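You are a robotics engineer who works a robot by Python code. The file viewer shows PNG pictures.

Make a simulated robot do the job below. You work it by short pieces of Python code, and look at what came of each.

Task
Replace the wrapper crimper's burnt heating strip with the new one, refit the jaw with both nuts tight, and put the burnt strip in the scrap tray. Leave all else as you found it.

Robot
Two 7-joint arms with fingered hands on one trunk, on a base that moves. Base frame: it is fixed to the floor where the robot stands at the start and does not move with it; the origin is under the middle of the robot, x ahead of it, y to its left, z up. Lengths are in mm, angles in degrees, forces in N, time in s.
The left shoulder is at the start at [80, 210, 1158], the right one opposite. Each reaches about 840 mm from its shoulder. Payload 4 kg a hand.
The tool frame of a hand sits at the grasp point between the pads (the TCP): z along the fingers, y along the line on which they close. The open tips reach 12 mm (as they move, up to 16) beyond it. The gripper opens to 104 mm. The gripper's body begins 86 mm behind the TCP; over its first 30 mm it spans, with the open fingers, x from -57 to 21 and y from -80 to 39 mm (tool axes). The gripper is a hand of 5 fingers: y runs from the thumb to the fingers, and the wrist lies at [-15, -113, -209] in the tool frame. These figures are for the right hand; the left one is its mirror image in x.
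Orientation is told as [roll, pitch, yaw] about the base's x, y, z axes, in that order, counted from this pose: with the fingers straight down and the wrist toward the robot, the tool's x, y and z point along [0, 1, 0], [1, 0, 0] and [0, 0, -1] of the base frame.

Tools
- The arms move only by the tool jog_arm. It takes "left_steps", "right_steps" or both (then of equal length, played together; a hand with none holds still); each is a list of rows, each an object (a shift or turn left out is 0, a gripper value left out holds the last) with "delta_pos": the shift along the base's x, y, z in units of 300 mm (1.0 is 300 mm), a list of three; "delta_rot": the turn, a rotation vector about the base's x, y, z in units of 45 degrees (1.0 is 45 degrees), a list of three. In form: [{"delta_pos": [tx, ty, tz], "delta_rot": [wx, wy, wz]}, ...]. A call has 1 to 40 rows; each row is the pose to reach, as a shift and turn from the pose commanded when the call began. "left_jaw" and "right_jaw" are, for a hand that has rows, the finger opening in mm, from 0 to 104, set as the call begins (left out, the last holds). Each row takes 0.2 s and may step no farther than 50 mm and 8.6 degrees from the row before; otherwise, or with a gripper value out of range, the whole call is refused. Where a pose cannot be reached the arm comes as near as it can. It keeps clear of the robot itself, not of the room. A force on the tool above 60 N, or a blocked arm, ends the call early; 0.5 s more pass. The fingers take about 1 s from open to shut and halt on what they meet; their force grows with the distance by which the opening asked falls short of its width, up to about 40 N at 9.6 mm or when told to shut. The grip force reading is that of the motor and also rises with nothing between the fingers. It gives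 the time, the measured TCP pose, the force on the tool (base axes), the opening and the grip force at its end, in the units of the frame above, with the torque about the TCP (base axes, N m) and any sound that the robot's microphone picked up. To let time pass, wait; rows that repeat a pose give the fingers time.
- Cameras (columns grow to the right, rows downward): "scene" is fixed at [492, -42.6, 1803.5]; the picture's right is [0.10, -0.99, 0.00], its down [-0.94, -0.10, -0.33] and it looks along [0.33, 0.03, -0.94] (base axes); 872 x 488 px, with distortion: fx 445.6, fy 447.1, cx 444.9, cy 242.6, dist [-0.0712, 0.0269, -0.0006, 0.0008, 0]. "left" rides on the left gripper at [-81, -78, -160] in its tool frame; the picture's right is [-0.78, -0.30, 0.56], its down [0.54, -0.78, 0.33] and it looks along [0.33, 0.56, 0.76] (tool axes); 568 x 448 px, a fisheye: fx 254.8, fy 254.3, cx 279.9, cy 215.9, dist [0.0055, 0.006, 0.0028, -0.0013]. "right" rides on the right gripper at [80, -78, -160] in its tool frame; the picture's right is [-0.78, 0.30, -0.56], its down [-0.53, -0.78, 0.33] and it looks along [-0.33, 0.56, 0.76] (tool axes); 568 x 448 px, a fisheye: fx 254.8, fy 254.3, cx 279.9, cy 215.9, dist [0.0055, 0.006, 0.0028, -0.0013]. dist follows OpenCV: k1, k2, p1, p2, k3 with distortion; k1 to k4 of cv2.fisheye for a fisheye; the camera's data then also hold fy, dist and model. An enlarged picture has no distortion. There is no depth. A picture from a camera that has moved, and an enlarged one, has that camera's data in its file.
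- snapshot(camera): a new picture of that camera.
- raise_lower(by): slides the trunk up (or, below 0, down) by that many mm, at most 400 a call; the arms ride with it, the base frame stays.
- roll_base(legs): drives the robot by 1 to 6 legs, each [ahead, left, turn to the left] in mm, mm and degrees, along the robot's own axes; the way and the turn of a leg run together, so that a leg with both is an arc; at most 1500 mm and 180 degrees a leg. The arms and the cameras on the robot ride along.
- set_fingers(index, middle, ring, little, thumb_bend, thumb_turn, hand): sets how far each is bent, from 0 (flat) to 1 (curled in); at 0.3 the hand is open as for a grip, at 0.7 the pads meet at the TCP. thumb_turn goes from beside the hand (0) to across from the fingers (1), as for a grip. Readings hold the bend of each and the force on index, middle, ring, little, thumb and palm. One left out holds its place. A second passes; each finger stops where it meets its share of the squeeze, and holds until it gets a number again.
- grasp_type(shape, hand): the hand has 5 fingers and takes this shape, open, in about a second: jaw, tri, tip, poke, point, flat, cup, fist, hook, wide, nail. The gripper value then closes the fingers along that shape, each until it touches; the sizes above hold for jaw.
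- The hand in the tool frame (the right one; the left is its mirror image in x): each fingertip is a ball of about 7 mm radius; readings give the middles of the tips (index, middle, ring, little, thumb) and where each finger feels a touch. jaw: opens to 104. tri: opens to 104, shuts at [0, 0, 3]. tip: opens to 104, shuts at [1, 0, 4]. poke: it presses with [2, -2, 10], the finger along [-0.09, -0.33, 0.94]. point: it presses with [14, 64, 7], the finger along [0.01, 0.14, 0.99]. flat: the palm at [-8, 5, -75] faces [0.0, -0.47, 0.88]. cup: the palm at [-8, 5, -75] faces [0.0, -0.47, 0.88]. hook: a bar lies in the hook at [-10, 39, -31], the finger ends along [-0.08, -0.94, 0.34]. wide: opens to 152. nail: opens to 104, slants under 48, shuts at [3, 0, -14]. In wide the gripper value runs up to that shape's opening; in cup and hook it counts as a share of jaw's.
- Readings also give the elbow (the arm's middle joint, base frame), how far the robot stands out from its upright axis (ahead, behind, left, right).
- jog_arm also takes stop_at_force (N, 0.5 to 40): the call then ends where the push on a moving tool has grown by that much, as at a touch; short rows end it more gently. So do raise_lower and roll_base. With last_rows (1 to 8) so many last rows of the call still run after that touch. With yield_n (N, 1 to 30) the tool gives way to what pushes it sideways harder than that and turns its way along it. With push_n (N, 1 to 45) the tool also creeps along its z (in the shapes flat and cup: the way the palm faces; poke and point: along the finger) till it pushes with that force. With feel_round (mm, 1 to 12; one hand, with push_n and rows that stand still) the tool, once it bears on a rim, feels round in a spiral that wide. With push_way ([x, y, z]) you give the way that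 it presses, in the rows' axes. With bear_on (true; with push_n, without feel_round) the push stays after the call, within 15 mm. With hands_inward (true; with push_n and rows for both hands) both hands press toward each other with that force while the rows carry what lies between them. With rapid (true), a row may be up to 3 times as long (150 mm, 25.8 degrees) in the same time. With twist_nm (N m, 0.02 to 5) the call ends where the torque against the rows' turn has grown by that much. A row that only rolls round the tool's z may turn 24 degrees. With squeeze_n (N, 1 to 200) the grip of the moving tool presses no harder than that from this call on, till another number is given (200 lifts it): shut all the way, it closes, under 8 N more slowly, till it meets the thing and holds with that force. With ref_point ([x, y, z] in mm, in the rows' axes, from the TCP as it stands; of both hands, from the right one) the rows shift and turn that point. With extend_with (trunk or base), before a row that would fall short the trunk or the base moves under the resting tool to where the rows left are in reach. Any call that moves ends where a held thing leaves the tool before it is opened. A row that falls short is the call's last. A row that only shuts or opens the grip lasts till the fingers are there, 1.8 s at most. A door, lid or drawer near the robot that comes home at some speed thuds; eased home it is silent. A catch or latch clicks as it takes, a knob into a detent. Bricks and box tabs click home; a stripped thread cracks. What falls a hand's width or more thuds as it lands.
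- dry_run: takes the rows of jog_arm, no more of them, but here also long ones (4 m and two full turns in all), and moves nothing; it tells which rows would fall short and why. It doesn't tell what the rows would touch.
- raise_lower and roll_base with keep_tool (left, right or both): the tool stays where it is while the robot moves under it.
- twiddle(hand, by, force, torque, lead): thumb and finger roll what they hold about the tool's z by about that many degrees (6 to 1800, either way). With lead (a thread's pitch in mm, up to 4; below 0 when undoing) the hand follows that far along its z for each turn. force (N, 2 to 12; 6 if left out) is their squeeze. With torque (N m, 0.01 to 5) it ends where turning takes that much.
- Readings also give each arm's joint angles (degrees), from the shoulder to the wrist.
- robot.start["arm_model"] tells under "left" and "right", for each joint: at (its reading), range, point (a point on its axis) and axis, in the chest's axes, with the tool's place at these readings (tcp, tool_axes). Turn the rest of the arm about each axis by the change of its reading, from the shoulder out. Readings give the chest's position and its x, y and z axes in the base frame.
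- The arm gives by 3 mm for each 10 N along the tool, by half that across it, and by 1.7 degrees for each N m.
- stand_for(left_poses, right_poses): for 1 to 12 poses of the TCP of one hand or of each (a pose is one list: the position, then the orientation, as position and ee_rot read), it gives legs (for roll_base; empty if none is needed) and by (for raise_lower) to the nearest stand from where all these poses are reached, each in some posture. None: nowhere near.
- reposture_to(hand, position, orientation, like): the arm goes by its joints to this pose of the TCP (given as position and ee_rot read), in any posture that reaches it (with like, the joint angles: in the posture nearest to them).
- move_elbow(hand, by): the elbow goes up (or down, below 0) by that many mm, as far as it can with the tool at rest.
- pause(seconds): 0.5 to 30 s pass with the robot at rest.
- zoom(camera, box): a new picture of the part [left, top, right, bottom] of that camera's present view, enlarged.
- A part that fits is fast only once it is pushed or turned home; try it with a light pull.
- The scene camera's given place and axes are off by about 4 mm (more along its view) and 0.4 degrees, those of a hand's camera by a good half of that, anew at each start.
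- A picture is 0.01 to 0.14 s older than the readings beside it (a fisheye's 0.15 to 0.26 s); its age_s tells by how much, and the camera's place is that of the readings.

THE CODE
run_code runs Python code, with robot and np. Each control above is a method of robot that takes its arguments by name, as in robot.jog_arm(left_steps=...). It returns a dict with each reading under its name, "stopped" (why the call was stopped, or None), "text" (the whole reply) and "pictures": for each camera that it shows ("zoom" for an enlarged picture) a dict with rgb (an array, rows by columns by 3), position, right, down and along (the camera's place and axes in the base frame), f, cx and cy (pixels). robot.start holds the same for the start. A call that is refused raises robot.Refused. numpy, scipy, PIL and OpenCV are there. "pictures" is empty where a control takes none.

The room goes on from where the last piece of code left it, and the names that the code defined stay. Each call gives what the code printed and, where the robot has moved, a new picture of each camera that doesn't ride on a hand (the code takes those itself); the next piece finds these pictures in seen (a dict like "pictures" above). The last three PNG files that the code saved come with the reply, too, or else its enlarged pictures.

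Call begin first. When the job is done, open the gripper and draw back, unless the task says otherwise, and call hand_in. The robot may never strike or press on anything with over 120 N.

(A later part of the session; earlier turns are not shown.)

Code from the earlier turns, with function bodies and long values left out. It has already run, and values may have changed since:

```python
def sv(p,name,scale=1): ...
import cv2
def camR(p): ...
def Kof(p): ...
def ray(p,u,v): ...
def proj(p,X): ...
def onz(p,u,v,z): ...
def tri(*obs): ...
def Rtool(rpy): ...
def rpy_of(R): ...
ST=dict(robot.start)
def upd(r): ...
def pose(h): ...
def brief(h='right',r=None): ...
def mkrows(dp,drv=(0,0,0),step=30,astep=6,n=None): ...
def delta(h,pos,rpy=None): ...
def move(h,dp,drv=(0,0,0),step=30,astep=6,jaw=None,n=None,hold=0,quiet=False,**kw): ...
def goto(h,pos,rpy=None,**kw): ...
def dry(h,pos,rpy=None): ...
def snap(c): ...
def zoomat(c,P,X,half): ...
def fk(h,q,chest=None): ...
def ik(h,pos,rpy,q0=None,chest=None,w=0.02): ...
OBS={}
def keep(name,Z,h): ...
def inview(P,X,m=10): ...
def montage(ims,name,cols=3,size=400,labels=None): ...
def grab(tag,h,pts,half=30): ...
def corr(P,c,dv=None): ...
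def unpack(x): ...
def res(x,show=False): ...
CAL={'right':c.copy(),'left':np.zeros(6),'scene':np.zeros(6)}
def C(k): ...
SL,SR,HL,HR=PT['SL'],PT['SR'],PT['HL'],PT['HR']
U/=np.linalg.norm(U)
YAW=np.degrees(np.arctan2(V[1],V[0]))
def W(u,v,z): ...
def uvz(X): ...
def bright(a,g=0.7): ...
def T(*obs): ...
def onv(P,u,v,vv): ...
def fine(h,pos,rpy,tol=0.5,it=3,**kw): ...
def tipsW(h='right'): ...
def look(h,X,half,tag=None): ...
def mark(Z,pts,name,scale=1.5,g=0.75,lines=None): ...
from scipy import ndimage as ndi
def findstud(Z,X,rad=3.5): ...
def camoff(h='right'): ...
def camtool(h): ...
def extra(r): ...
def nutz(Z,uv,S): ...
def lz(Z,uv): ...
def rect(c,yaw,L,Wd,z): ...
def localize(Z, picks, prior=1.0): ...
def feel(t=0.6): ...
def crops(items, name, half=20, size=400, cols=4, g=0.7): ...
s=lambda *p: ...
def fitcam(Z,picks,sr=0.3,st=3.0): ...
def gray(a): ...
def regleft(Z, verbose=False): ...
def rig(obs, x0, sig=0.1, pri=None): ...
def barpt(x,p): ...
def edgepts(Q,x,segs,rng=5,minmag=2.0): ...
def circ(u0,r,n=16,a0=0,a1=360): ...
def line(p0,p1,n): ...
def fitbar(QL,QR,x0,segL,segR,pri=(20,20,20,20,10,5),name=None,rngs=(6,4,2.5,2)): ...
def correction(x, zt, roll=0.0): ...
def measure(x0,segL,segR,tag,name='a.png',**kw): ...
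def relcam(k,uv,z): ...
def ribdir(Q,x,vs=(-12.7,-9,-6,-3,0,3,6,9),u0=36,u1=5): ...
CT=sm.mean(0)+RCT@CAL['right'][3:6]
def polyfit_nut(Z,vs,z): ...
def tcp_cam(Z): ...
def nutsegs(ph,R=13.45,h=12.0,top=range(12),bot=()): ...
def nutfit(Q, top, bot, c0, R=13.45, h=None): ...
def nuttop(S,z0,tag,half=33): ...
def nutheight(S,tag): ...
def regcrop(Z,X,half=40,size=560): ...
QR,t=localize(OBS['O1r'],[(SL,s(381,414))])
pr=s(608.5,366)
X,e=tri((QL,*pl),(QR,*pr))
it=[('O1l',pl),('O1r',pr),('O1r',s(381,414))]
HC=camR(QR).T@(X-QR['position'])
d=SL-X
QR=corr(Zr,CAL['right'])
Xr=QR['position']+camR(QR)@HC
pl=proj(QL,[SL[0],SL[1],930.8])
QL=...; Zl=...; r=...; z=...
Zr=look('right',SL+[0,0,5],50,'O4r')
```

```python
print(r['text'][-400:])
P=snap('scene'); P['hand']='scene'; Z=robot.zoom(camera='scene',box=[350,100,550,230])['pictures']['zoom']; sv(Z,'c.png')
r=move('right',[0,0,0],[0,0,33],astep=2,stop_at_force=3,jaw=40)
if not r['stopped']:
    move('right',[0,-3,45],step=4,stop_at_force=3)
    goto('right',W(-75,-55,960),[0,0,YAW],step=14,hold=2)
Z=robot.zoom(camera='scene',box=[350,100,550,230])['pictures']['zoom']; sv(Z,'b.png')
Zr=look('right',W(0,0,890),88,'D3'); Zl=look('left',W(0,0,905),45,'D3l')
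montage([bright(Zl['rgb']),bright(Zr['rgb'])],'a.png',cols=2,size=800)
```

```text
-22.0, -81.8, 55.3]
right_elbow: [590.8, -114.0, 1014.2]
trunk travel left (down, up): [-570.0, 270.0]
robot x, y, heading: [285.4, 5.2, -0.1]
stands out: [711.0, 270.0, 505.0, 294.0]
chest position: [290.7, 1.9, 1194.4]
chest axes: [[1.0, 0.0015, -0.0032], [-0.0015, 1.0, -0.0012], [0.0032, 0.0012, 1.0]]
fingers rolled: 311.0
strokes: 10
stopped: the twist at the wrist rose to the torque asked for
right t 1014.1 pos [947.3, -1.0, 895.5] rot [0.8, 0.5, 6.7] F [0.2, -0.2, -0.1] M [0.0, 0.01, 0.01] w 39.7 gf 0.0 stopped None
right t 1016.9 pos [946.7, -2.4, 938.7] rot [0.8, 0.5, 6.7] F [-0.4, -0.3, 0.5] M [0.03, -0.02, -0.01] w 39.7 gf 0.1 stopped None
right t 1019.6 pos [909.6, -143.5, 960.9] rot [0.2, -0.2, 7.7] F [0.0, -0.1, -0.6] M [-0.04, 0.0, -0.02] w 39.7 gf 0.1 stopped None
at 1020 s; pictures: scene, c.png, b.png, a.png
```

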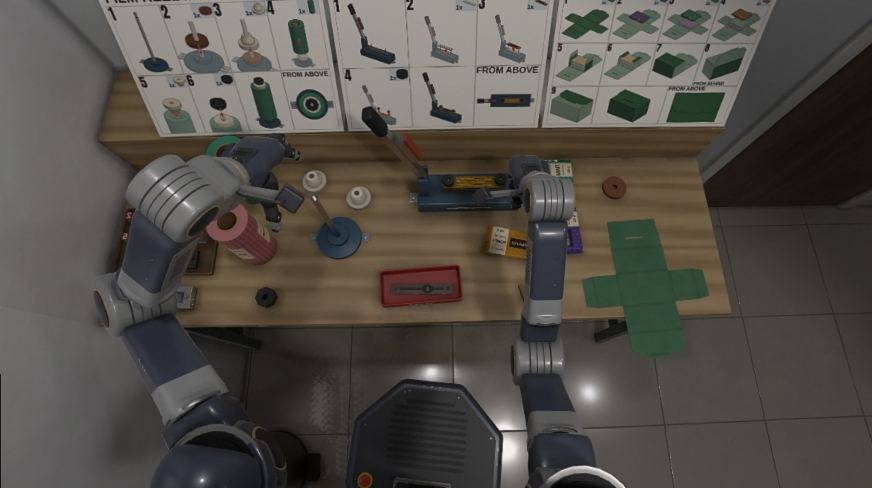

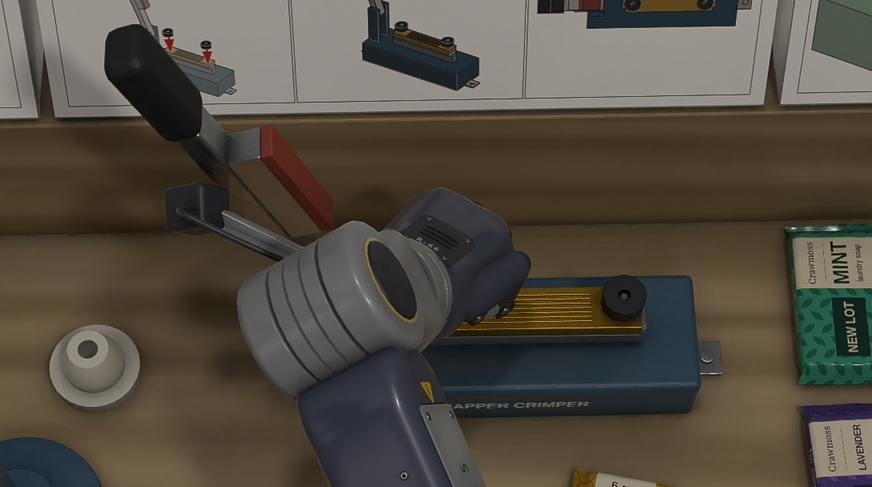

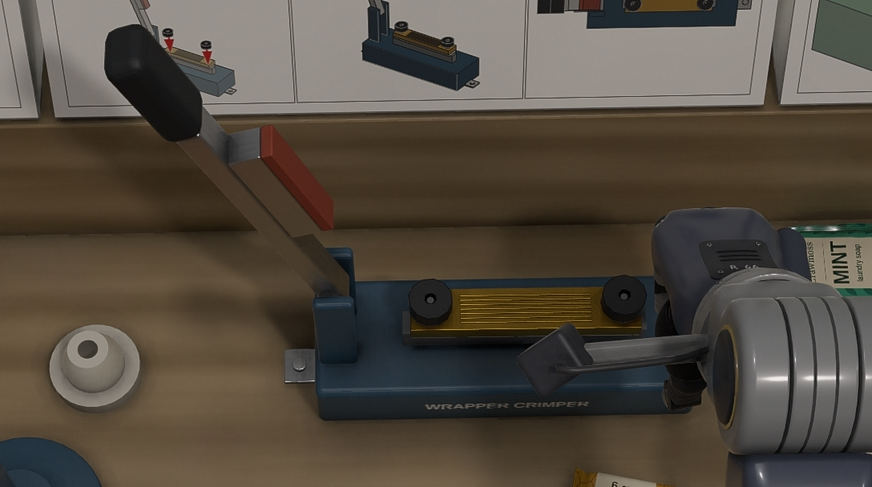

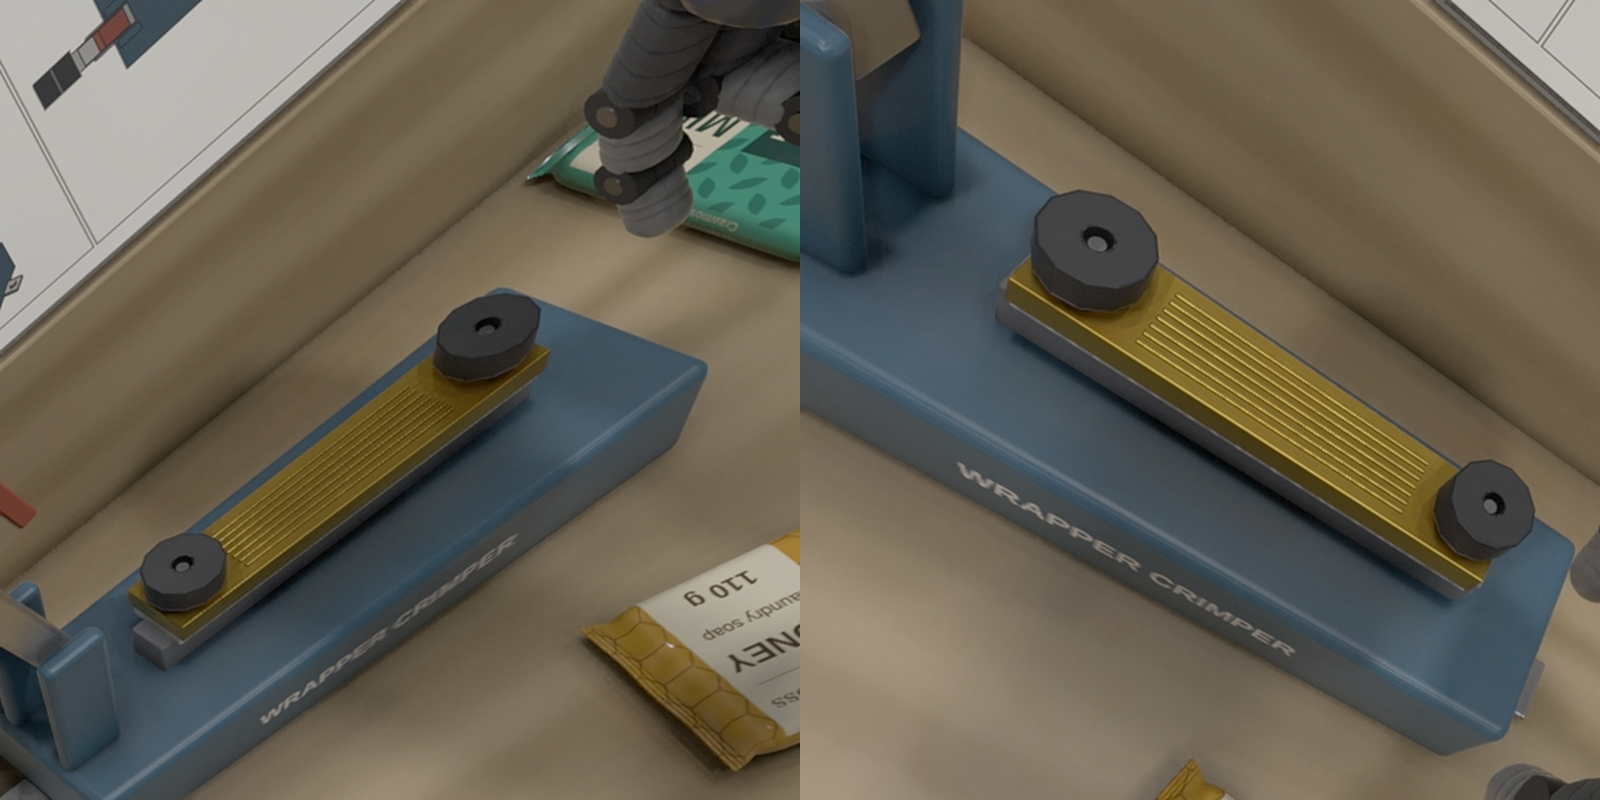

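```python
def meanread(n=6):
    Ms=[];Fs=[]
    for i in range(n):
        r=upd(robot.pause(seconds=0.5)); Ms.append(r['right_moment']); Fs.append(r['right_mean force'])
    return np.mean(Fs,0),np.mean(Ms,0)
def nutphase(Z,S,z=913.5):
    # angle of the 12-gon's top outline (mod 30) and of the 8 marks round the hole, after centring on the outline
    Q=corr(Z,CAL[Z['hand']]); g=ndi.gaussian_filter(gray(Z['rgb']),0.8); n=241; sc=0.15
    xs=(np.arange(n)-n//2)*sc; XX,YY=np.meshgrid(xs,xs); Pw=np.stack([S[0]-YY,S[1]-XX,np.full_like(XX,z)],-1)
    c=(Pw-Q['position'])@camR(Q); uu=Q['f']*c[...,0]/c[...,2]+Q['cx']; vv=Q['f']*c[...,1]/c[...,2]+Q['cy']
    im=cv2.remap(np.asarray(Z['rgb']).astype(np.uint8),uu.astype(np.float32),vv.astype(np.float32),cv2.INTER_CUBIC)
    return np.clip(255*(im/110.)**0.7,0,255).astype(np.uint8)
goto('right',[SR[0]+1.4,SR[1]+0.2,945],[0,0,45],step=14,astep=6,jaw=40,quiet=True)
goto('right',[SR[0]+1.4,SR[1]+0.2,925],[0,0,45],step=8,hold=2,quiet=True)
goto('right',[SR[0]+1.4,SR[1]+0.2,911.5],[0,0,45],step=3,hold=2,stop_at_force=3)
Z=look('right',SR,30,'TR0'); top0=nutphase(Z,SR)
print('open',meanread(4))
move('right',[0,0,0],n=1,hold=6,jaw=0,squeeze_n=16); feel()
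for i in range(3):
    F=np.array(ST['right_mean force'])
    if np.linalg.norm(F[:2])<1.2: break
    move('right',np.clip([F[0]*0.3,F[1]*0.3,0],-1,1),n=1,hold=2,quiet=True); feel()
Z=look('right',SR,30,'TR1')
montage([top0,nutphase(Z,SR),bright(Z['rgb'],0.6)],'a.png',cols=3,size=500)
```

```text
right t 1024.3 pos [961.3, -117.4, 910.5] rot [0.0, 0.1, 44.9] F [0.2, -0.2, -0.2] M [-0.01, 0.0, 0.0] w 39.7 gf 0.1 stopped None
open (array([ 0.07, -0.1 ,  0.05]), array([-0., -0.,  0.]))
right t 1029.2 pos [961.1, -117.5, 910.2] rot [0.0, 0.1, 44.9] F [-1.5, -0.4, -0.4] M [0.03, -0.02, 0.0] w 21.7 gf 16.3 stopped None
F [-1.27, -0.57, 0.13] pos [961.1, -117.5, 910.2] w 21.7 tips [[0.1, 18.2, 2.8], [-7.5, -2.4, -59.9], [0.2, -16.8, 2.8]] touch [[0.8, 13.6, 4.0], None, None, None, [-0.2, -12.5, 2.9]] ff [13.9, 0.1, 0.0, 0.1, 14.5, 0.0]
F [0.85, -0.58, -0.3] pos [961.4, -118.0, 910.3] w 21.4 tips [[0.1, 18.2, 2.8], [-7.5, -2.4, -59.9], [-0.6, -17.8, 3.2]] touch [[-0.1, 13.6, 4.1], None, None, None, [0.1, -12.3, 2.3]] ff [14.3, 0.0, 0.1, 0.0, 14.1, 0.0]
at 1031 s; pictures: scene, a.png
```

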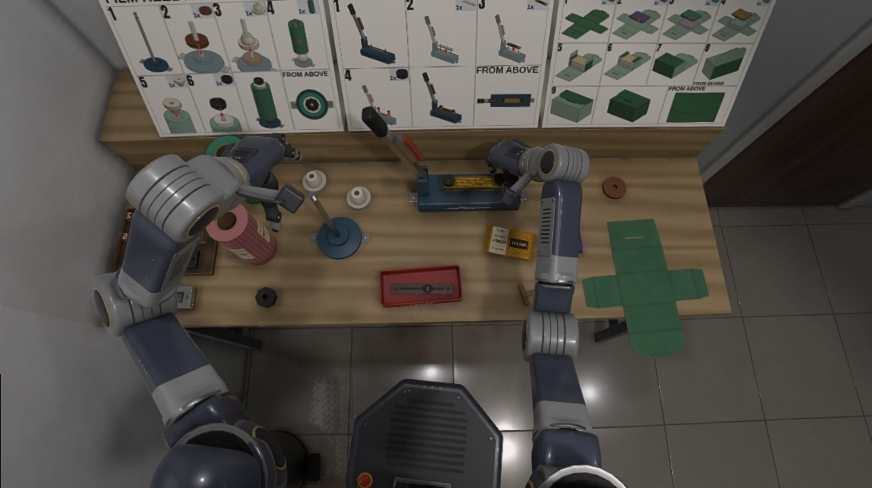

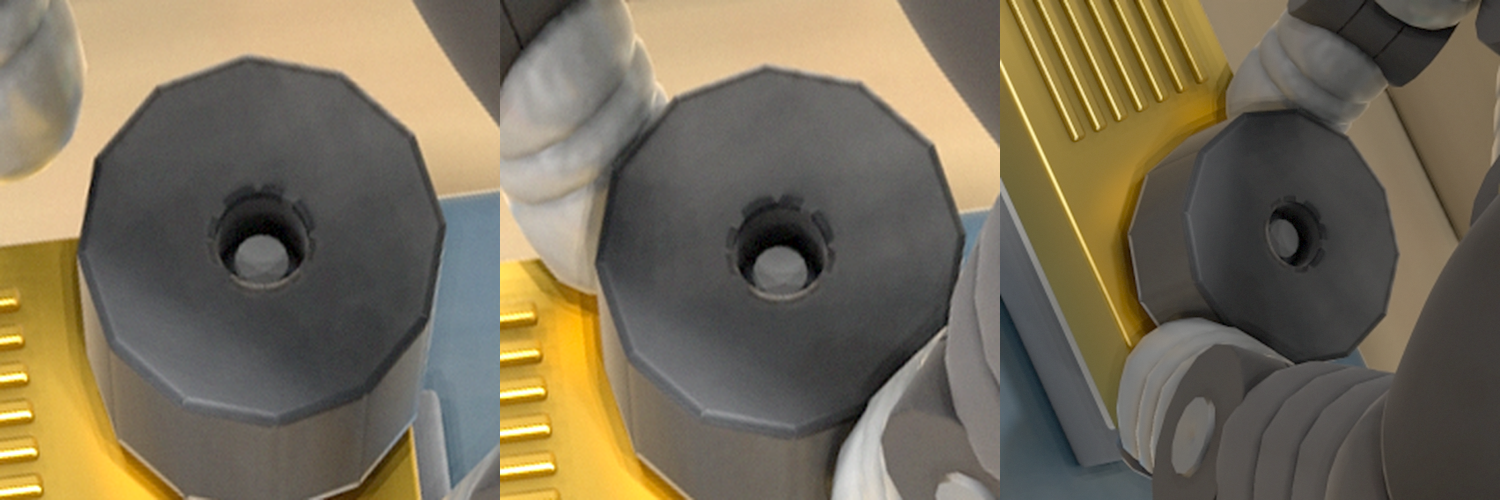

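```python
def phase_of(top):
    g=ndi.gaussian_filter(top.astype(float).mean(2),1.0); gy,gx=np.gradient(g); n=g.shape[0]
    yy,xx=np.mgrid[:n,:n]
    # centre: best ring of radial gradient
    best=None; a=np.radians(np.arange(0,360,3))
    for cx in np.arange(100,141,1.0):
        for cy in np.arange(100,141,1.0):
            px=cx+87*np.cos(a); py=cy+87*np.sin(a); v=np.minimum(np.abs(ndi.map_coordinates(gx,[py,px],order=1)*np.cos(a)+ndi.map_coordinates(gy,[py,px],order=1)*np.sin(a)),8).mean()
            if best is None or v>best[0]: best=(v,cx,cy)
    _,cx,cy=best; rr=np.hypot(xx-cx,yy-cy); th=np.arctan2(gy,gx); rad=np.arctan2(yy-cy,xx-cx)
    m=(rr>81)&(rr<93)&(np.abs(np.sin(th-rad))<0.35); w=np.minimum(np.hypot(gx,gy),10)**2*m
    return round(-np.degrees(np.angle((w*np.exp(12j*th)).sum()))/12%30,1)
def stroke(S,n,step=6,lim=0.35,ims=None):
    log=[]
    for i in range(n):
        r=move('right',[0,0,0],[0,0,-step],astep=2,hold=1,quiet=True,twist_nm=lim); st=r['stopped']
        F,M=meanread(3); Z=look('right',S,30,'tmp'); tp=nutphase(Z,S)
        print('yaw',ST['right_ee_rot'][2],'Mz',M[2].round(3),'F',F.round(1),'phase',phase_of(tp),'w',ST['right_gripper_width'],'tips x',ST['right_fingertips'][0][0],ST['right_fingertips'][4][0],st or '')
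        if ims is not None: ims.append(tp)
        if abs(M[2])>=lim or st or np.linalg.norm(F)>12: break
print('phase0',phase_of(top0),phase_of(nutphase(OBS['TR1'],SR)))
ims=[]; stroke(SR,7,ims=ims)
montage(ims,'a.png',cols=4,size=360)
```

```text
phase0 19.5 19.6
yaw 39.1 Mz 0.03 F [-0.1 -0.1 -0.2] phase 19.8 w 20.2 tips x 0.2 1.2 
yaw 33.1 Mz 0.113 F [-2.   2.8  0.2] phase 19.3 w 20.3 tips x 0.2 -1.0 
yaw 27.4 Mz 0.157 F [-2.6  4.6 -0.2] phase 18.6 w 20.6 tips x 0.2 -0.9 
yaw 21.6 Mz 0.217 F [-0.8  5.8  0.2] phase 14.9 w 20.1 tips x 0.2 0.0 
yaw 15.6 Mz 0.177 F [-0.8  6.3 -0.1] phase 9.6 w 19.6 tips x 0.2 -0.6 
yaw 9.6 Mz 0.227 F [-1.1  6.4 -0.1] phase 6.0 w 20.1 tips x 0.2 -0.6 
yaw 3.9 Mz 0.193 F [ 0.3  5.6 -0.1] phase 3.4 w 20.0 tips x -0.5 0.7
at 1048 s; pictures: scene, a.png
```

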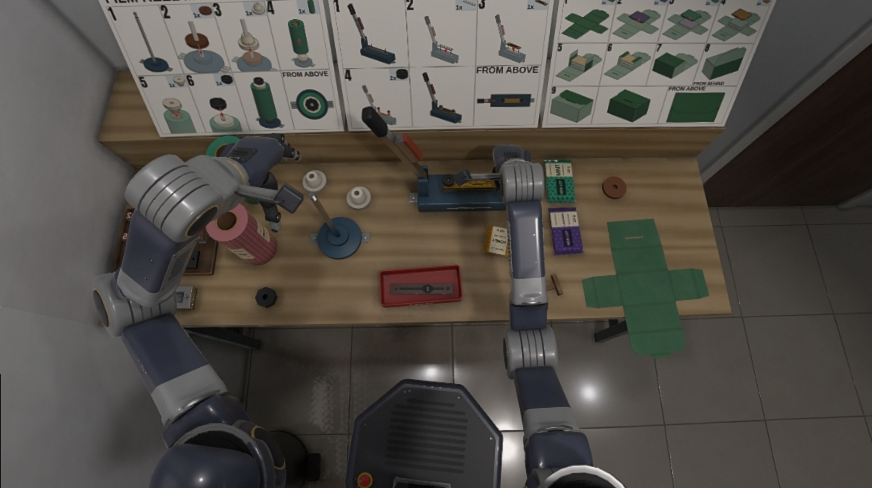

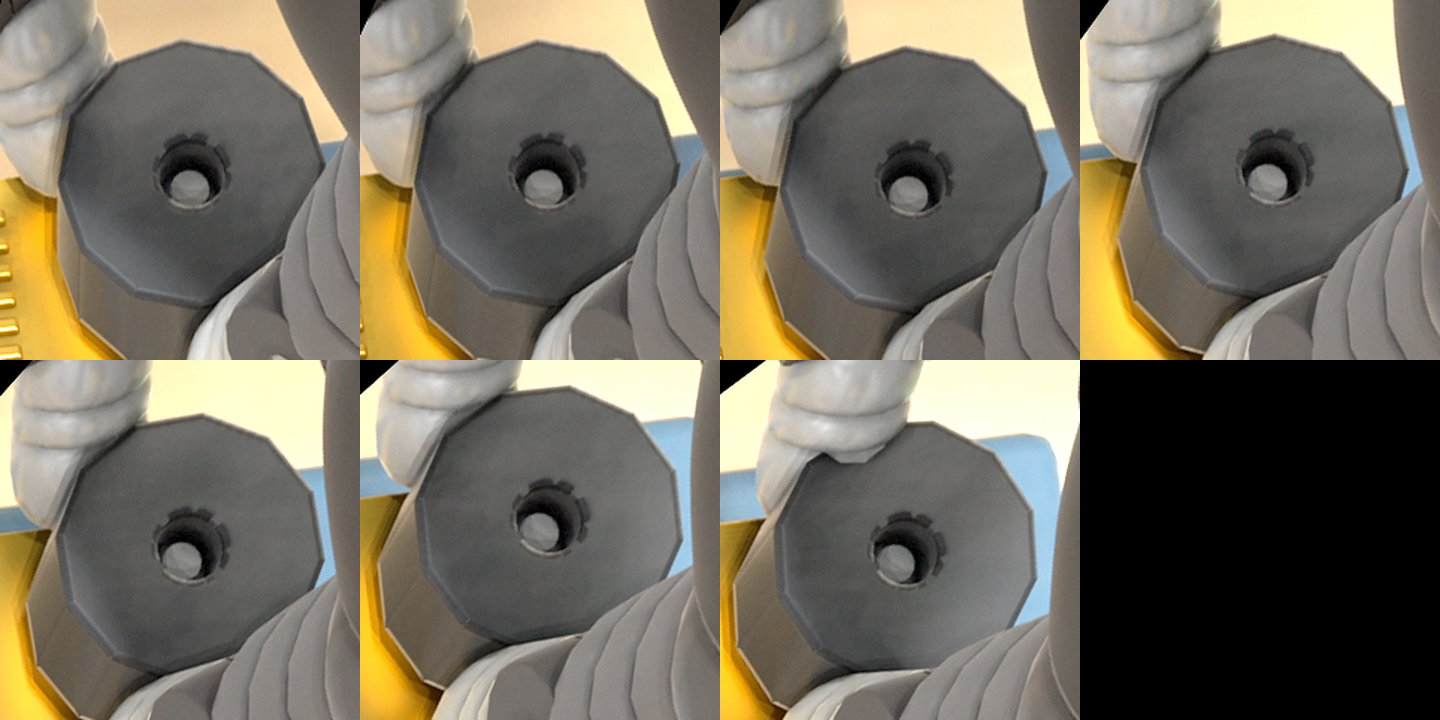

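```python
def regrip(S,yaw,sq,z=910.8,off=(1.2,0.6)):
    move('right',[0,0,0],n=1,hold=3,jaw=38,quiet=True)
    goto('right',[S[0]+off[0],S[1]+off[1],z],[0,0,yaw],astep=5,hold=2,quiet=True,stop_at_force=4)
    Z=look('right',S,30,'tmp'); print('free phase',phase_of(nutphase(Z,S)),ST['right_position'],ST['right_ee_rot'])
    move('right',[0,0,0],n=1,hold=6,jaw=0,squeeze_n=sq,quiet=True); feel()
    for i in range(3):
        F=np.array(ST['right_mean force'])
        if np.linalg.norm(F[:2])<1.5: break
        move('right',np.clip([F[0]*0.25,F[1]*0.25,0],-1,1),n=1,hold=2,quiet=True); feel()
regrip(SR,50,24)
ims=[]; stroke(SR,8,lim=0.42,ims=ims)
montage(ims,'a.png',cols=4,size=360)
```

```text
free phase 4.0 [963.9, -119.0, 910.3] [-0.1, 0.2, 49.0]
F [2.63, -1.28, -0.09] pos [964.8, -119.3, 911.3] w 18.7 tips [[-0.2, 17.4, 4.1], [-9.3, -3.4, -59.4], [-0.1, -16.9, 3.3]] touch [[1.2, 14.2, 4.9], None, None, None, [1.0, -13.5, 2.4]] ff [23.6, 0.0, 0.0, 0.0, 20.9, 0.0]
F [2.56, -1.15, 0.35] pos [964.8, -119.3, 911.3] w 18.7 tips [[-0.2, 17.4, 4.1], [-9.3, -3.4, -59.4], [-0.1, -16.9, 3.3]] touch [[1.2, 14.1, 5.3], None, None, None, [0.8, -12.1, 4.0]] ff [23.6, 0.1, 0.0, 0.0, 20.9, 0.0]
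F [1.09, 0.18, -0.19] pos [964.3, -119.8, 909.5] w 21.1 tips [[-0.2, 17.4, 4.1], [-9.0, -1.9, -58.7], [0.2, -19.5, 2.3]] touch [[1.3, 12.4, 4.0], None, None, None, [0.8, -14.2, 3.2]] ff [11.0, 0.1, 0.1, 0.0, 9.7, 0.0]
yaw 43.4 Mz 0.08 F [-0.3 -0.3  0.1] phase 4.2 w 20.1 tips x 0.0 -0.4 
yaw 37.7 Mz 0.167 F [ 2.2 -0.5  0.3] phase 3.4 w 19.9 tips x 0.0 -1.3 
yaw 31.5 Mz 0.227 F [1.7 1.4 0. ] phase 2.2 w 19.8 tips x 0.0 -0.3 
yaw 25.5 Mz 0.227 F [ 0.4  2.9 -0.1] phase 29.3 w 19.9 tips x 0.0 0.0 
yaw 19.9 Mz 0.213 F [-0.3  1.5  0.1] phase 22.9 w 19.9 tips x 0.0 -0.6 
yaw 13.6 Mz 0.277 F [-0.3  3.4 -0.1] phase 20.2 w 19.5 tips x 0.0 -1.1 
yaw 7.6 Mz 0.267 F [-0.6  1.2  0. ] phase 13.6 w 19.5 tips x 0.0 -0.4 
yaw 1.7 Mz 0.28 F [-0.8  1.3  0.2] phase 8.8 w 19.5 tips x 0.0 -1.3
at 1079 s; pictures: scene, a.png
```

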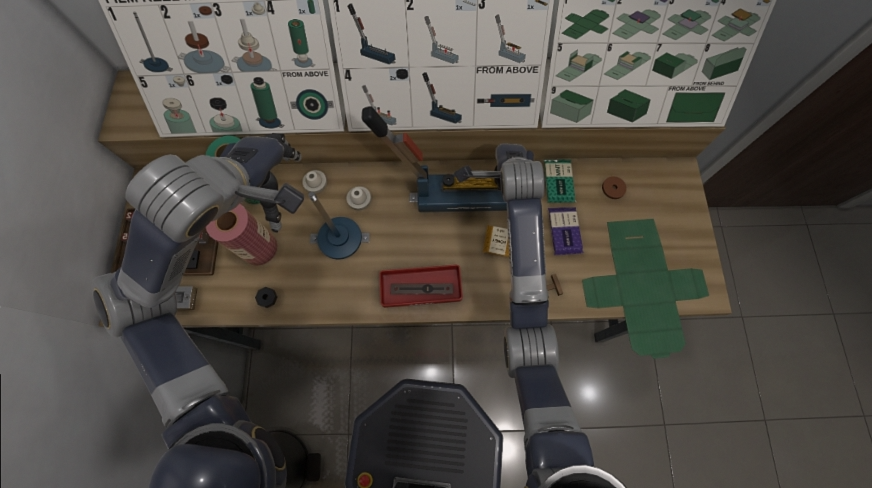

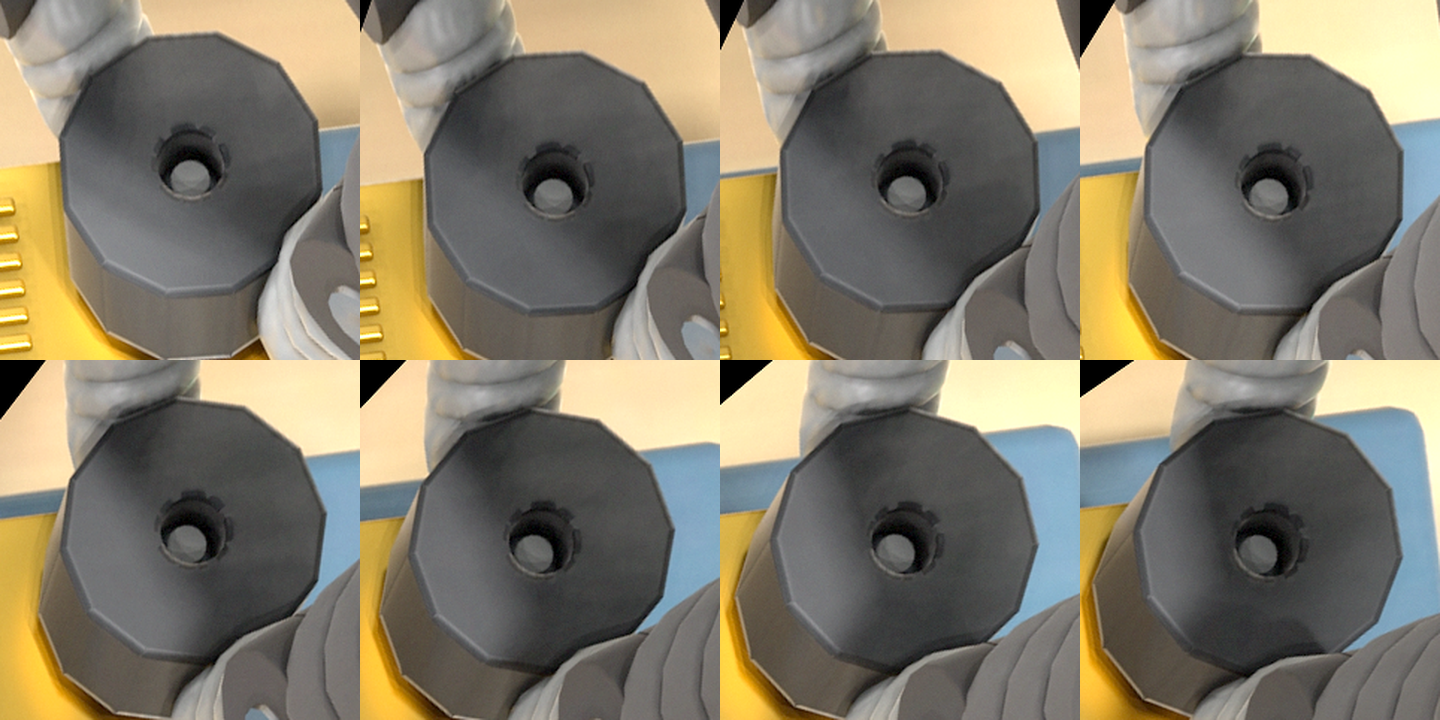

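```python
move('right',[0,0,0],n=1,hold=3,jaw=40,quiet=True)
Z=look('right',SR,30,'tmp'); print('R free phase',phase_of(nutphase(Z,SR)))
move('right',[0,0,32],step=7,quiet=True)
goto('right',[SL[0]+1.5,SL[1]-2,943],[0,0,30],step=14,astep=5,quiet=True,stop_at_force=4)
goto('right',[SL[0]+1.5,SL[1],925],[0,0,45],step=6,astep=5,hold=2,quiet=True,stop_at_force=4)
regrip(SL,54,24,off=(1.6,0.2))
ims=[]; stroke(SL,8,lim=0.42,ims=ims)
montage(ims,'a.png',cols=4,size=360)
```

```text
R free phase 9.4
free phase 12.8 [947.1, -2.1, 910.7] [0.1, -0.3, 54.0]
F [-3.53, 1.4, -0.04] pos [946.7, -0.7, 910.2] w 19.2 tips [[-0.1, 15.8, 3.3], [-8.1, -2.9, -58.2], [0.5, -17.6, 3.0]] touch [[-0.9, 11.2, 3.2], None, None, None, [-0.2, -13.0, 2.9]] ff [22.3, 0.0, 0.0, 0.0, 23.1, 0.1]
F [-3.17, 1.39, 0.43] pos [946.7, -0.7, 910.2] w 19.2 tips [[-0.1, 15.8, 3.3], [-8.1, -2.9, -58.2], [0.5, -17.6, 3.0]] touch [[-0.5, 11.8, 2.9], None, None, None, [-0.1, -12.7, 3.2]] ff [22.4, 0.0, 0.0, 0.0, 23.0, 0.1]
F [-1.05, 0.81, 1.3] pos [944.9, -1.5, 910.4] w 19.2 tips [[-0.1, 15.8, 3.3], [-8.1, -2.9, -58.2], [-0.5, -17.9, 1.8]] touch [[-1.0, 13.1, 2.6], None, None, None, [-1.2, -13.1, 1.4]] ff [23.0, 0.1, 0.1, 0.0, 22.5, 0.1]
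yaw 48.2 Mz 0.123 F [-1.5  2.5  0.1] phase 11.5 w 19.3 tips x -0.1 -1.2 
yaw 42.4 Mz 0.187 F [-0.7  1.4 -0. ] phase 8.8 w 19.6 tips x 2.2 -0.5 
yaw 36.2 Mz 0.05 F [ 7.3 14.6 -0.2] phase 9.4 w 2.7 tips x 0.5 9.3
at 1105 s; pictures: scene, a.png
```

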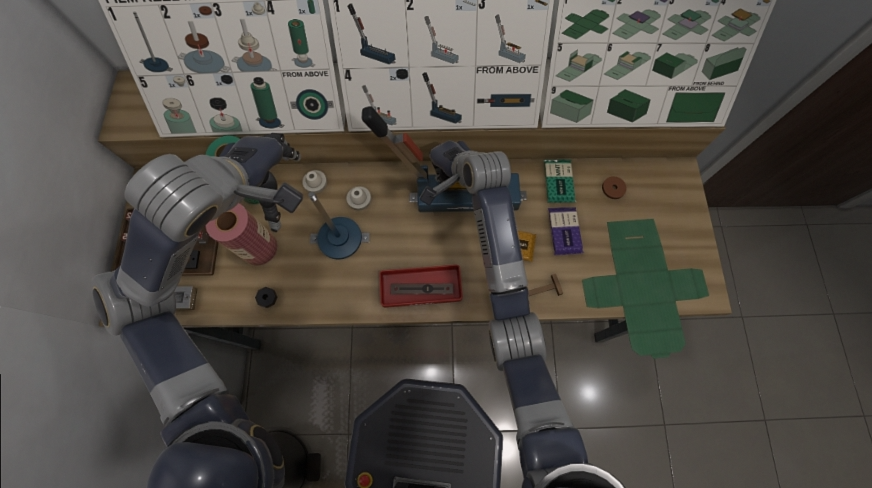

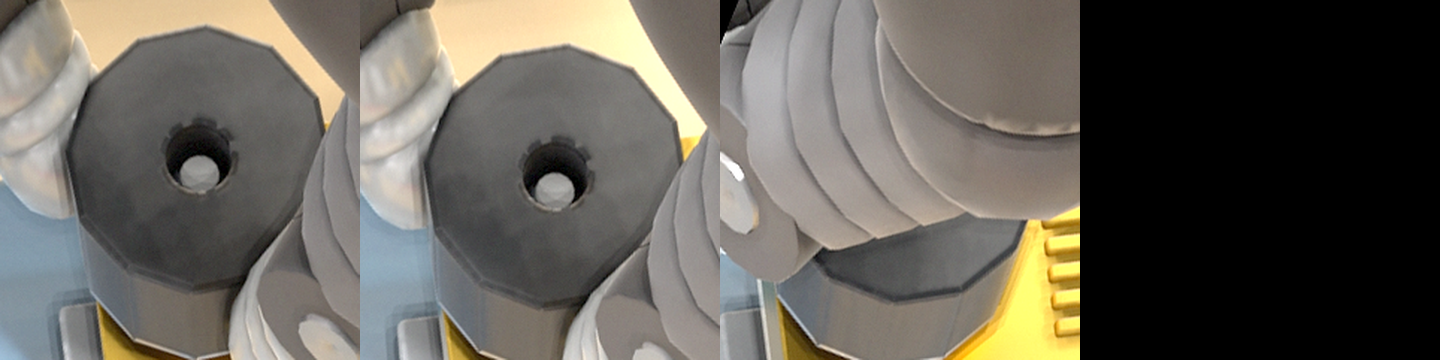

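```python
feel()
Zr=look('right',SL,70); Zl=look('left',SL,30)
a=[bright(Zl['rgb']),bright(Zr['rgb'],0.6)]
r=move('right',[0,0,0],n=1,hold=4,jaw=40,squeeze_n=12); extra(r); feel()
Zr=look('right',SL,70); Zl=look('left',SL,30)
montage(a+[bright(Zl['rgb']),bright(Zr['rgb'],0.6)],'a.png',cols=2,size=568)
```

```text
F [7.38, 15.19, -0.11] pos [947.4, 5.9, 910.9] w 2.3 tips [[0.5, 8.9, 4.6], [-8.1, -2.9, -58.2], [9.3, 8.8, -4.7]] touch [[1.8, 7.0, 2.8], None, None, None, None] ff [29.3, 0.0, 0.0, 0.1, 0.1, 0.0]
right t 1109.0 pos [949.8, 8.5, 912.0] rot [0.2, -0.9, 36.2] F [0.1, 0.5, -0.1] M [0.02, -0.03, -0.01] w 42.2 gf 0.1 stopped None
 | stopped: None
F [-0.39, -0.01, 0.26] pos [949.8, 8.5, 911.9] w 42.2 tips [[0.3, 27.7, 4.2], [-8.6, -4.2, -47.8], [0.7, -27.0, 3.2]] touch None ff [0.0, 0.0, 0.0, 0.0, 0.0, 0.0]
at 1110 s; pictures: scene, a.png
```

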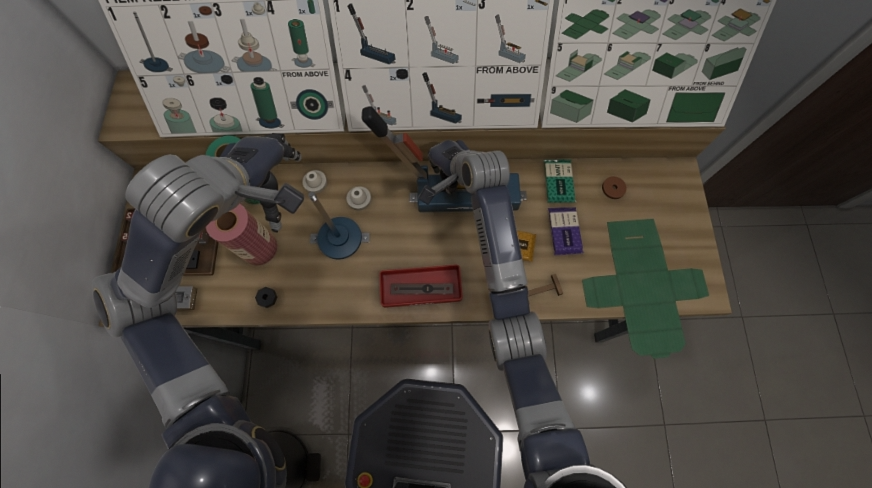

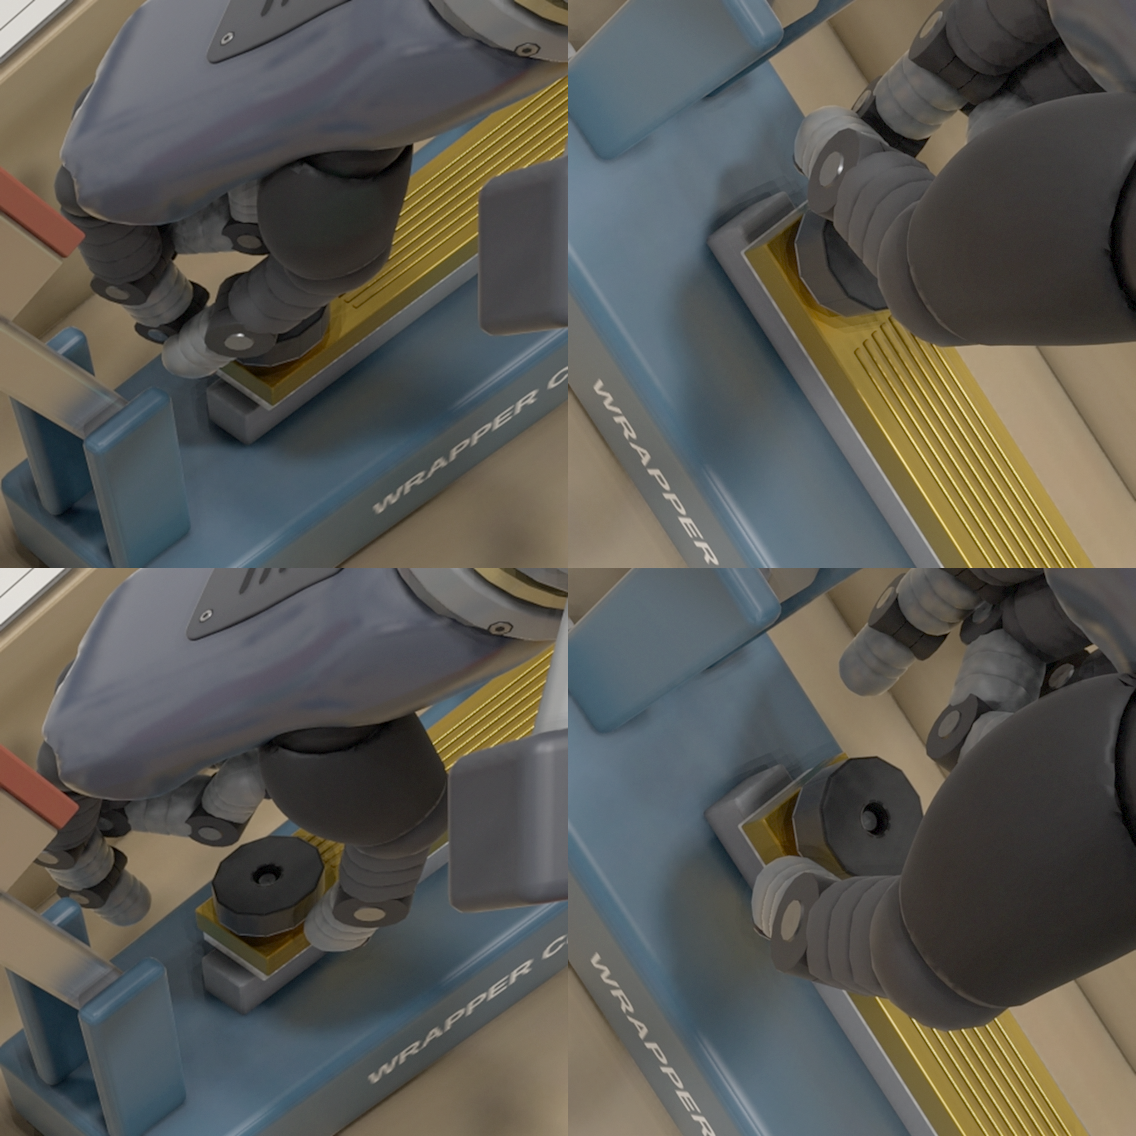

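```python
move('right',[-1.5,-7,0],step=2,quiet=True,stop_at_force=4)
move('right',[0,-3,34],step=6,quiet=True,stop_at_force=4)
goto('right',W(-30,-45,960),[0,0,YAW],step=14,astep=5,quiet=True)
r=upd(robot.grasp_type(shape='tri',hand='right'))
move('right',[0,0,0],n=1,hold=3,jaw=42,quiet=True)
# same low viewpoint as at the start, to compare the nuts' heights
goto('right',[860,-150,975],[0,-15,7],step=20,quiet=True)
goto('right',OBS['V5']['tp'],OBS['V5']['te'],step=10,hold=3)
P=snap('right'); keep('E5',P,'right')
for n,X in(('SL',SL),('SR',SR)): keep('E5_'+n,zoomat('right',P,X-[0,0,8],30),'right')
montage([bright(OBS[n]['rgb']) for n in ['V5_SL','V5_SR','E5_SL','E5_SR']],'a.png',cols=2,size=568)
```

```text
right t 1119.8 pos [861.1, -151.9, 959.1] rot [-0.1, -30.4, 6.7] F [0.4, -0.3, -0.2] M [-0.02, 0.01, -0.03] w 41.3 gf 0.0 stopped None
at 1120 s; pictures: scene, a.png
```

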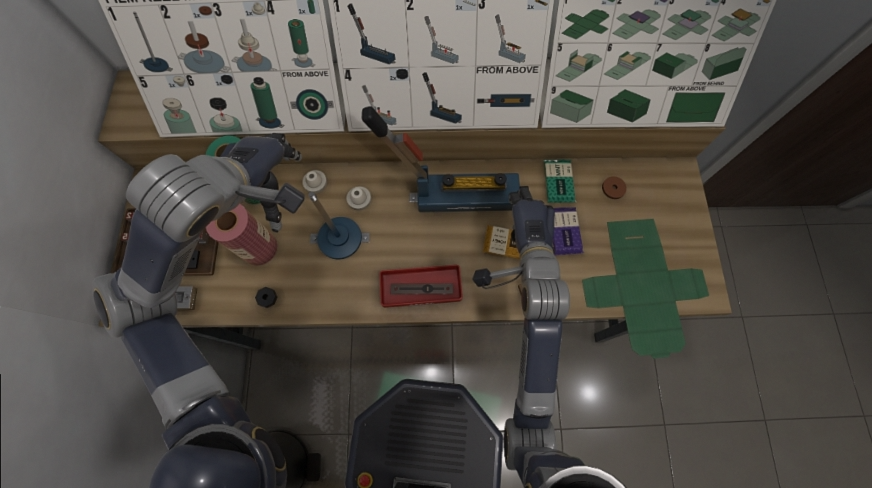

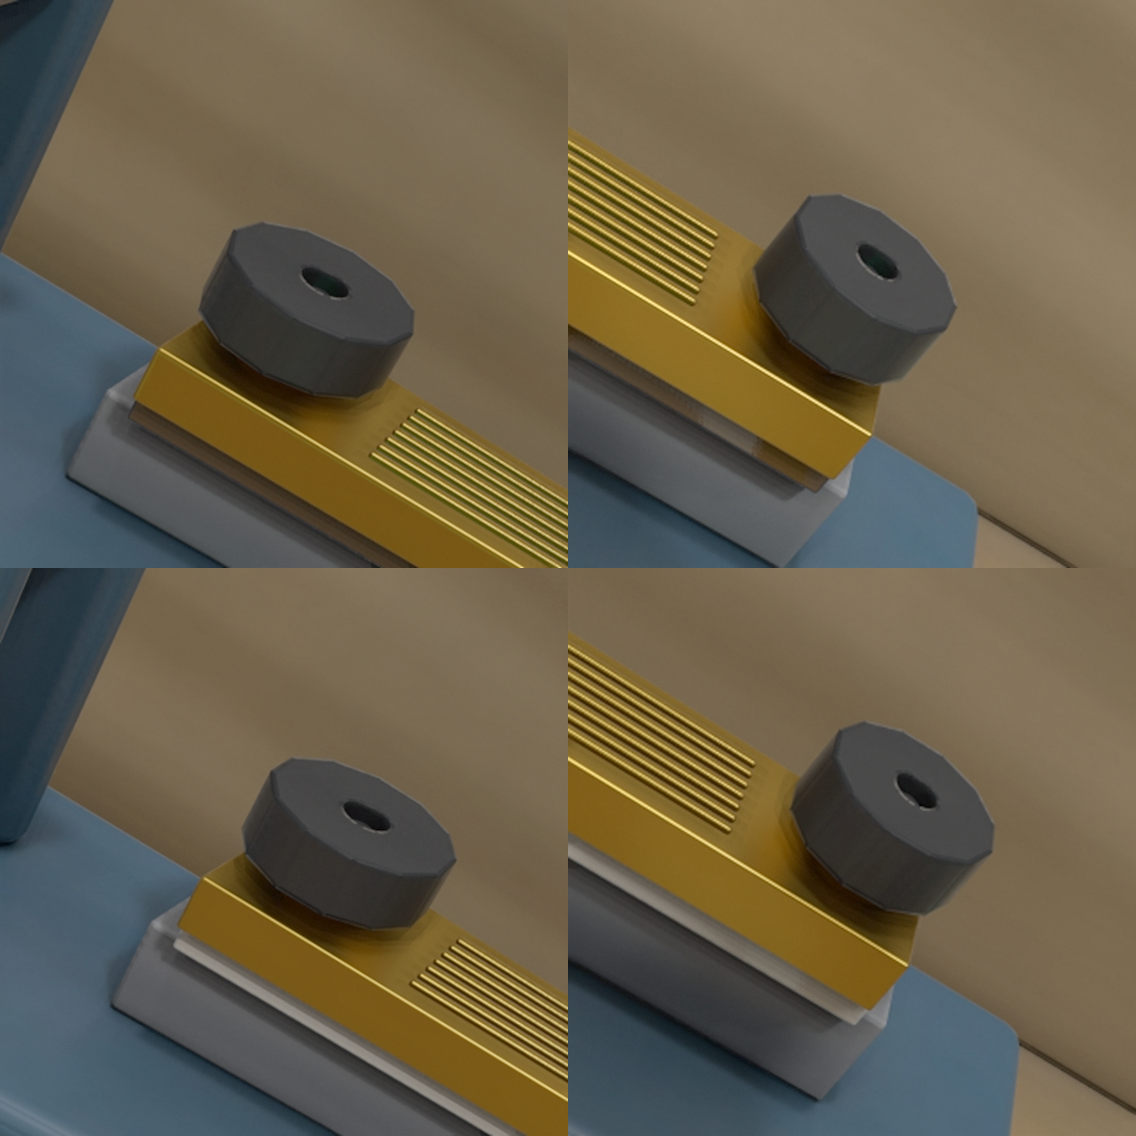

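```python
def warp_to(A,B,X):
    # warp picture B into A's view through the vertical plane v=0
    QA=corr(A,CAL['right']); QB=corr(B,CAL['right']); pts=[np.array(X)+a*U+[0,0,b] for a in(-30,30) for b in(-40,10)]
    H=cv2.getPerspectiveTransform(np.float32([proj(QB,p) for p in pts]),np.float32([proj(QA,p) for p in pts]))
    return cv2.warpPerspective(np.asarray(B['rgb']).astype(np.uint8),H,(568,568),flags=cv2.INTER_CUBIC,borderMode=cv2.BORDER_REPLICATE)
def shift(a,b,u,v,h,m=22):
    def pre(i): g=ndi.gaussian_filter(gray(i),1.0); return np.hypot(*np.gradient(g)).astype(np.float32)
    a=np.pad(pre(a),60,mode='edge'); b=np.pad(pre(b),60,mode='edge'); u+=60; v+=60
    R_=cv2.matchTemplate(b[v-h-m:v+h+m+1,u-h-m:u+h+m+1],a[v-h:v+h+1,u-h:u+h+1],cv2.TM_CCOEFF_NORMED); y,x=np.unravel_index(np.argmax(R_),R_.shape)
    dx=0.5*(R_[y,x-1]-R_[y,x+1])/(R_[y,x-1]-2*R_[y,x]+R_[y,x+1]); dy=0.5*(R_[y-1,x]-R_[y+1,x])/(R_[y-1,x]-2*R_[y,x]+R_[y+1,x])
    return np.array([x-m+dx,y-m+dy]),R_[y,x]
def compare(tag):
    ims=[]
    for n,S,hole,refs in(('SL',SL,(325,282),[(70,470),(108,400)]),('SR',SR,(310,261),[(278,492),(400,500)])):
        A=OBS['V5_'+n]; w=warp_to(A,OBS[tag+'_'+n],S); QA=corr(A,CAL['right']); up=proj(QA,S+[0,0,1])-proj(QA,S)
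        dh,c1=shift(A['rgb'],w,*hole,30); dr=[shift(A['rgb'],w,*p,22) for p in refs]
        print(n,'hole',dh,round(c1,2),'refs',[(d,round(c,2)) for d,c in dr],'height over first state',[round((dh-d)@up/(up@up),2) for d,c in dr],'px/mm',up)
        ims+=[bright(A['rgb']),bright(w)]
    return ims
ims=compare('E5')
for k,S in(('V2_SL',SL),('V4_SL',SL),('V3_SR',SR),('V7_SR',SR),('V4_SR',SR)): print(k,phase_of(nutphase(OBS[k],S)))
```

```text
SL hole [-15.73   4.12] 0.92 refs [(array([-15.56,   3.82]), np.float32(0.98)), (array([-16.52,   5.13]), np.float32(0.81))] height over first state [np.float64(-0.06), np.float64(0.22)] px/mm [ 2.84 -5.18]
SR hole [-15.07   4.92] 0.94 refs [(array([-14.28,   3.02]), np.float32(0.87)), (array([-12.83,   3.84]), np.float32(0.98))] height over first state [np.float64(-0.31), np.float64(-0.36)] px/mm [ 4.08 -4.88]
V2_SL 28.2
V4_SL 28.3
V3_SR 27.6
V7_SR 28.0
V4_SR 28.3
at 1120 s; pictures: none, as the robot has not moved
```

```python
print([k for k in ST if 'sound' in k or 'hear' in k],[ST[k] for k in ST if 'sound' in k])
def nutcentre(Z,S):
    top=nutphase(Z,S,913.3); g=ndi.gaussian_filter(top.astype(float).mean(2),1.0); gy,gx=np.gradient(g); best=None; a=np.radians(np.arange(0,360,3))
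    for cx in np.arange(95,146,1.0):
        for cy in np.arange(95,146,1.0):
            v=0
            for rr in(86,88):
                px=cx+rr*np.cos(a); py=cy+rr*np.sin(a); v+=np.minimum(np.abs(ndi.map_coordinates(gx,[py,px],order=1)*np.cos(a)+ndi.map_coordinates(gy,[py,px],order=1)*np.sin(a)),6).mean()
            if best is None or v>best[0]: best=(v,cx,cy)
    return np.array([S[0]-(best[2]-120)*0.15,S[1]-(best[1]-120)*0.15,913.3]),top
def centre_on(S,ytool=-1.0,it=3):
    for i in range(it):
        Z=look('right',S,30,'tmp'); c,top=nutcentre(Z,S); Rt=Rtool(Z['te']); e=Rt.T@(c-tcp_cam(Z)); print('nut in tool',e,'phase',phase_of(top))
        d=Rt@np.array([e[0]-0.0,e[1]-ytool,0]); d[2]=0
        if np.linalg.norm(d)<0.7: break
        move('right',d*0.9,n=1,hold=2,quiet=True)
    return top
# check of that measure on earlier good grips
for k in('TR1','M3r','O3r'):
    S=SL if k[0]=='O' else SR; Z=OBS[k]
    if k=='TR1': c,_=nutcentre(Z,S); print(k,Rtool(Z['te']).T@(c-tcp_cam(Z)))
goto('right',[880,-100,975],[0,0,20],step=15,astep=5,quiet=True)
goto('right',[SL[0]+1,SL[1]-3,950],[0,0,35],step=14,astep=5,quiet=True,stop_at_force=4)
goto('right',[SL[0]+1,SL[1],926],[0,0,46],step=6,astep=4,hold=2,quiet=True,stop_at_force=4)
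goto('right',[SL[0]+1,SL[1],911.3],[0,0,46],step=3,hold=2,stop_at_force=3)
top=centre_on(SL)
move('right',[0,0,0],n=1,hold=7,jaw=0,squeeze_n=20,quiet=True); feel()
Zr=look('right',SL,45); Zl=look('left',SL,30)
montage([top,bright(Zl['rgb']),bright(Zr['rgb'],0.6)],'a.png',cols=3,size=520)
```

```text
[] []
TR1 [-2.84 -1.04 -2.89]
right t 1131.8 pos [945.7, -4.5, 911.1] rot [0.1, -0.1, 46.2] F [0.4, -0.1, 0.1] M [0.02, 0.0, 0.0] w 41.3 gf 0.1 stopped None
nut in tool [-2.44  0.27 -0.86] phase 8.9
nut in tool [ 0.53 -2.28 -2.46] phase 8.8
nut in tool [ 0.26 -1.55 -1.36] phase 8.9
F [0.11, 0.15, -0.05] pos [949.9, -3.8, 911.6] w 17.9 tips [[9.5, 16.2, 4.4], [-8.5, 15.6, 4.4], [1.3, -17.3, 2.9]] touch [[6.9, 12.3, 4.1], [-6.5, 12.0, 4.7], None, None, [0.1, -11.3, 3.8]] ff [9.9, 9.5, 0.0, 0.1, 18.3, 0.0]
at 1137 s; pictures: scene, a.png
```

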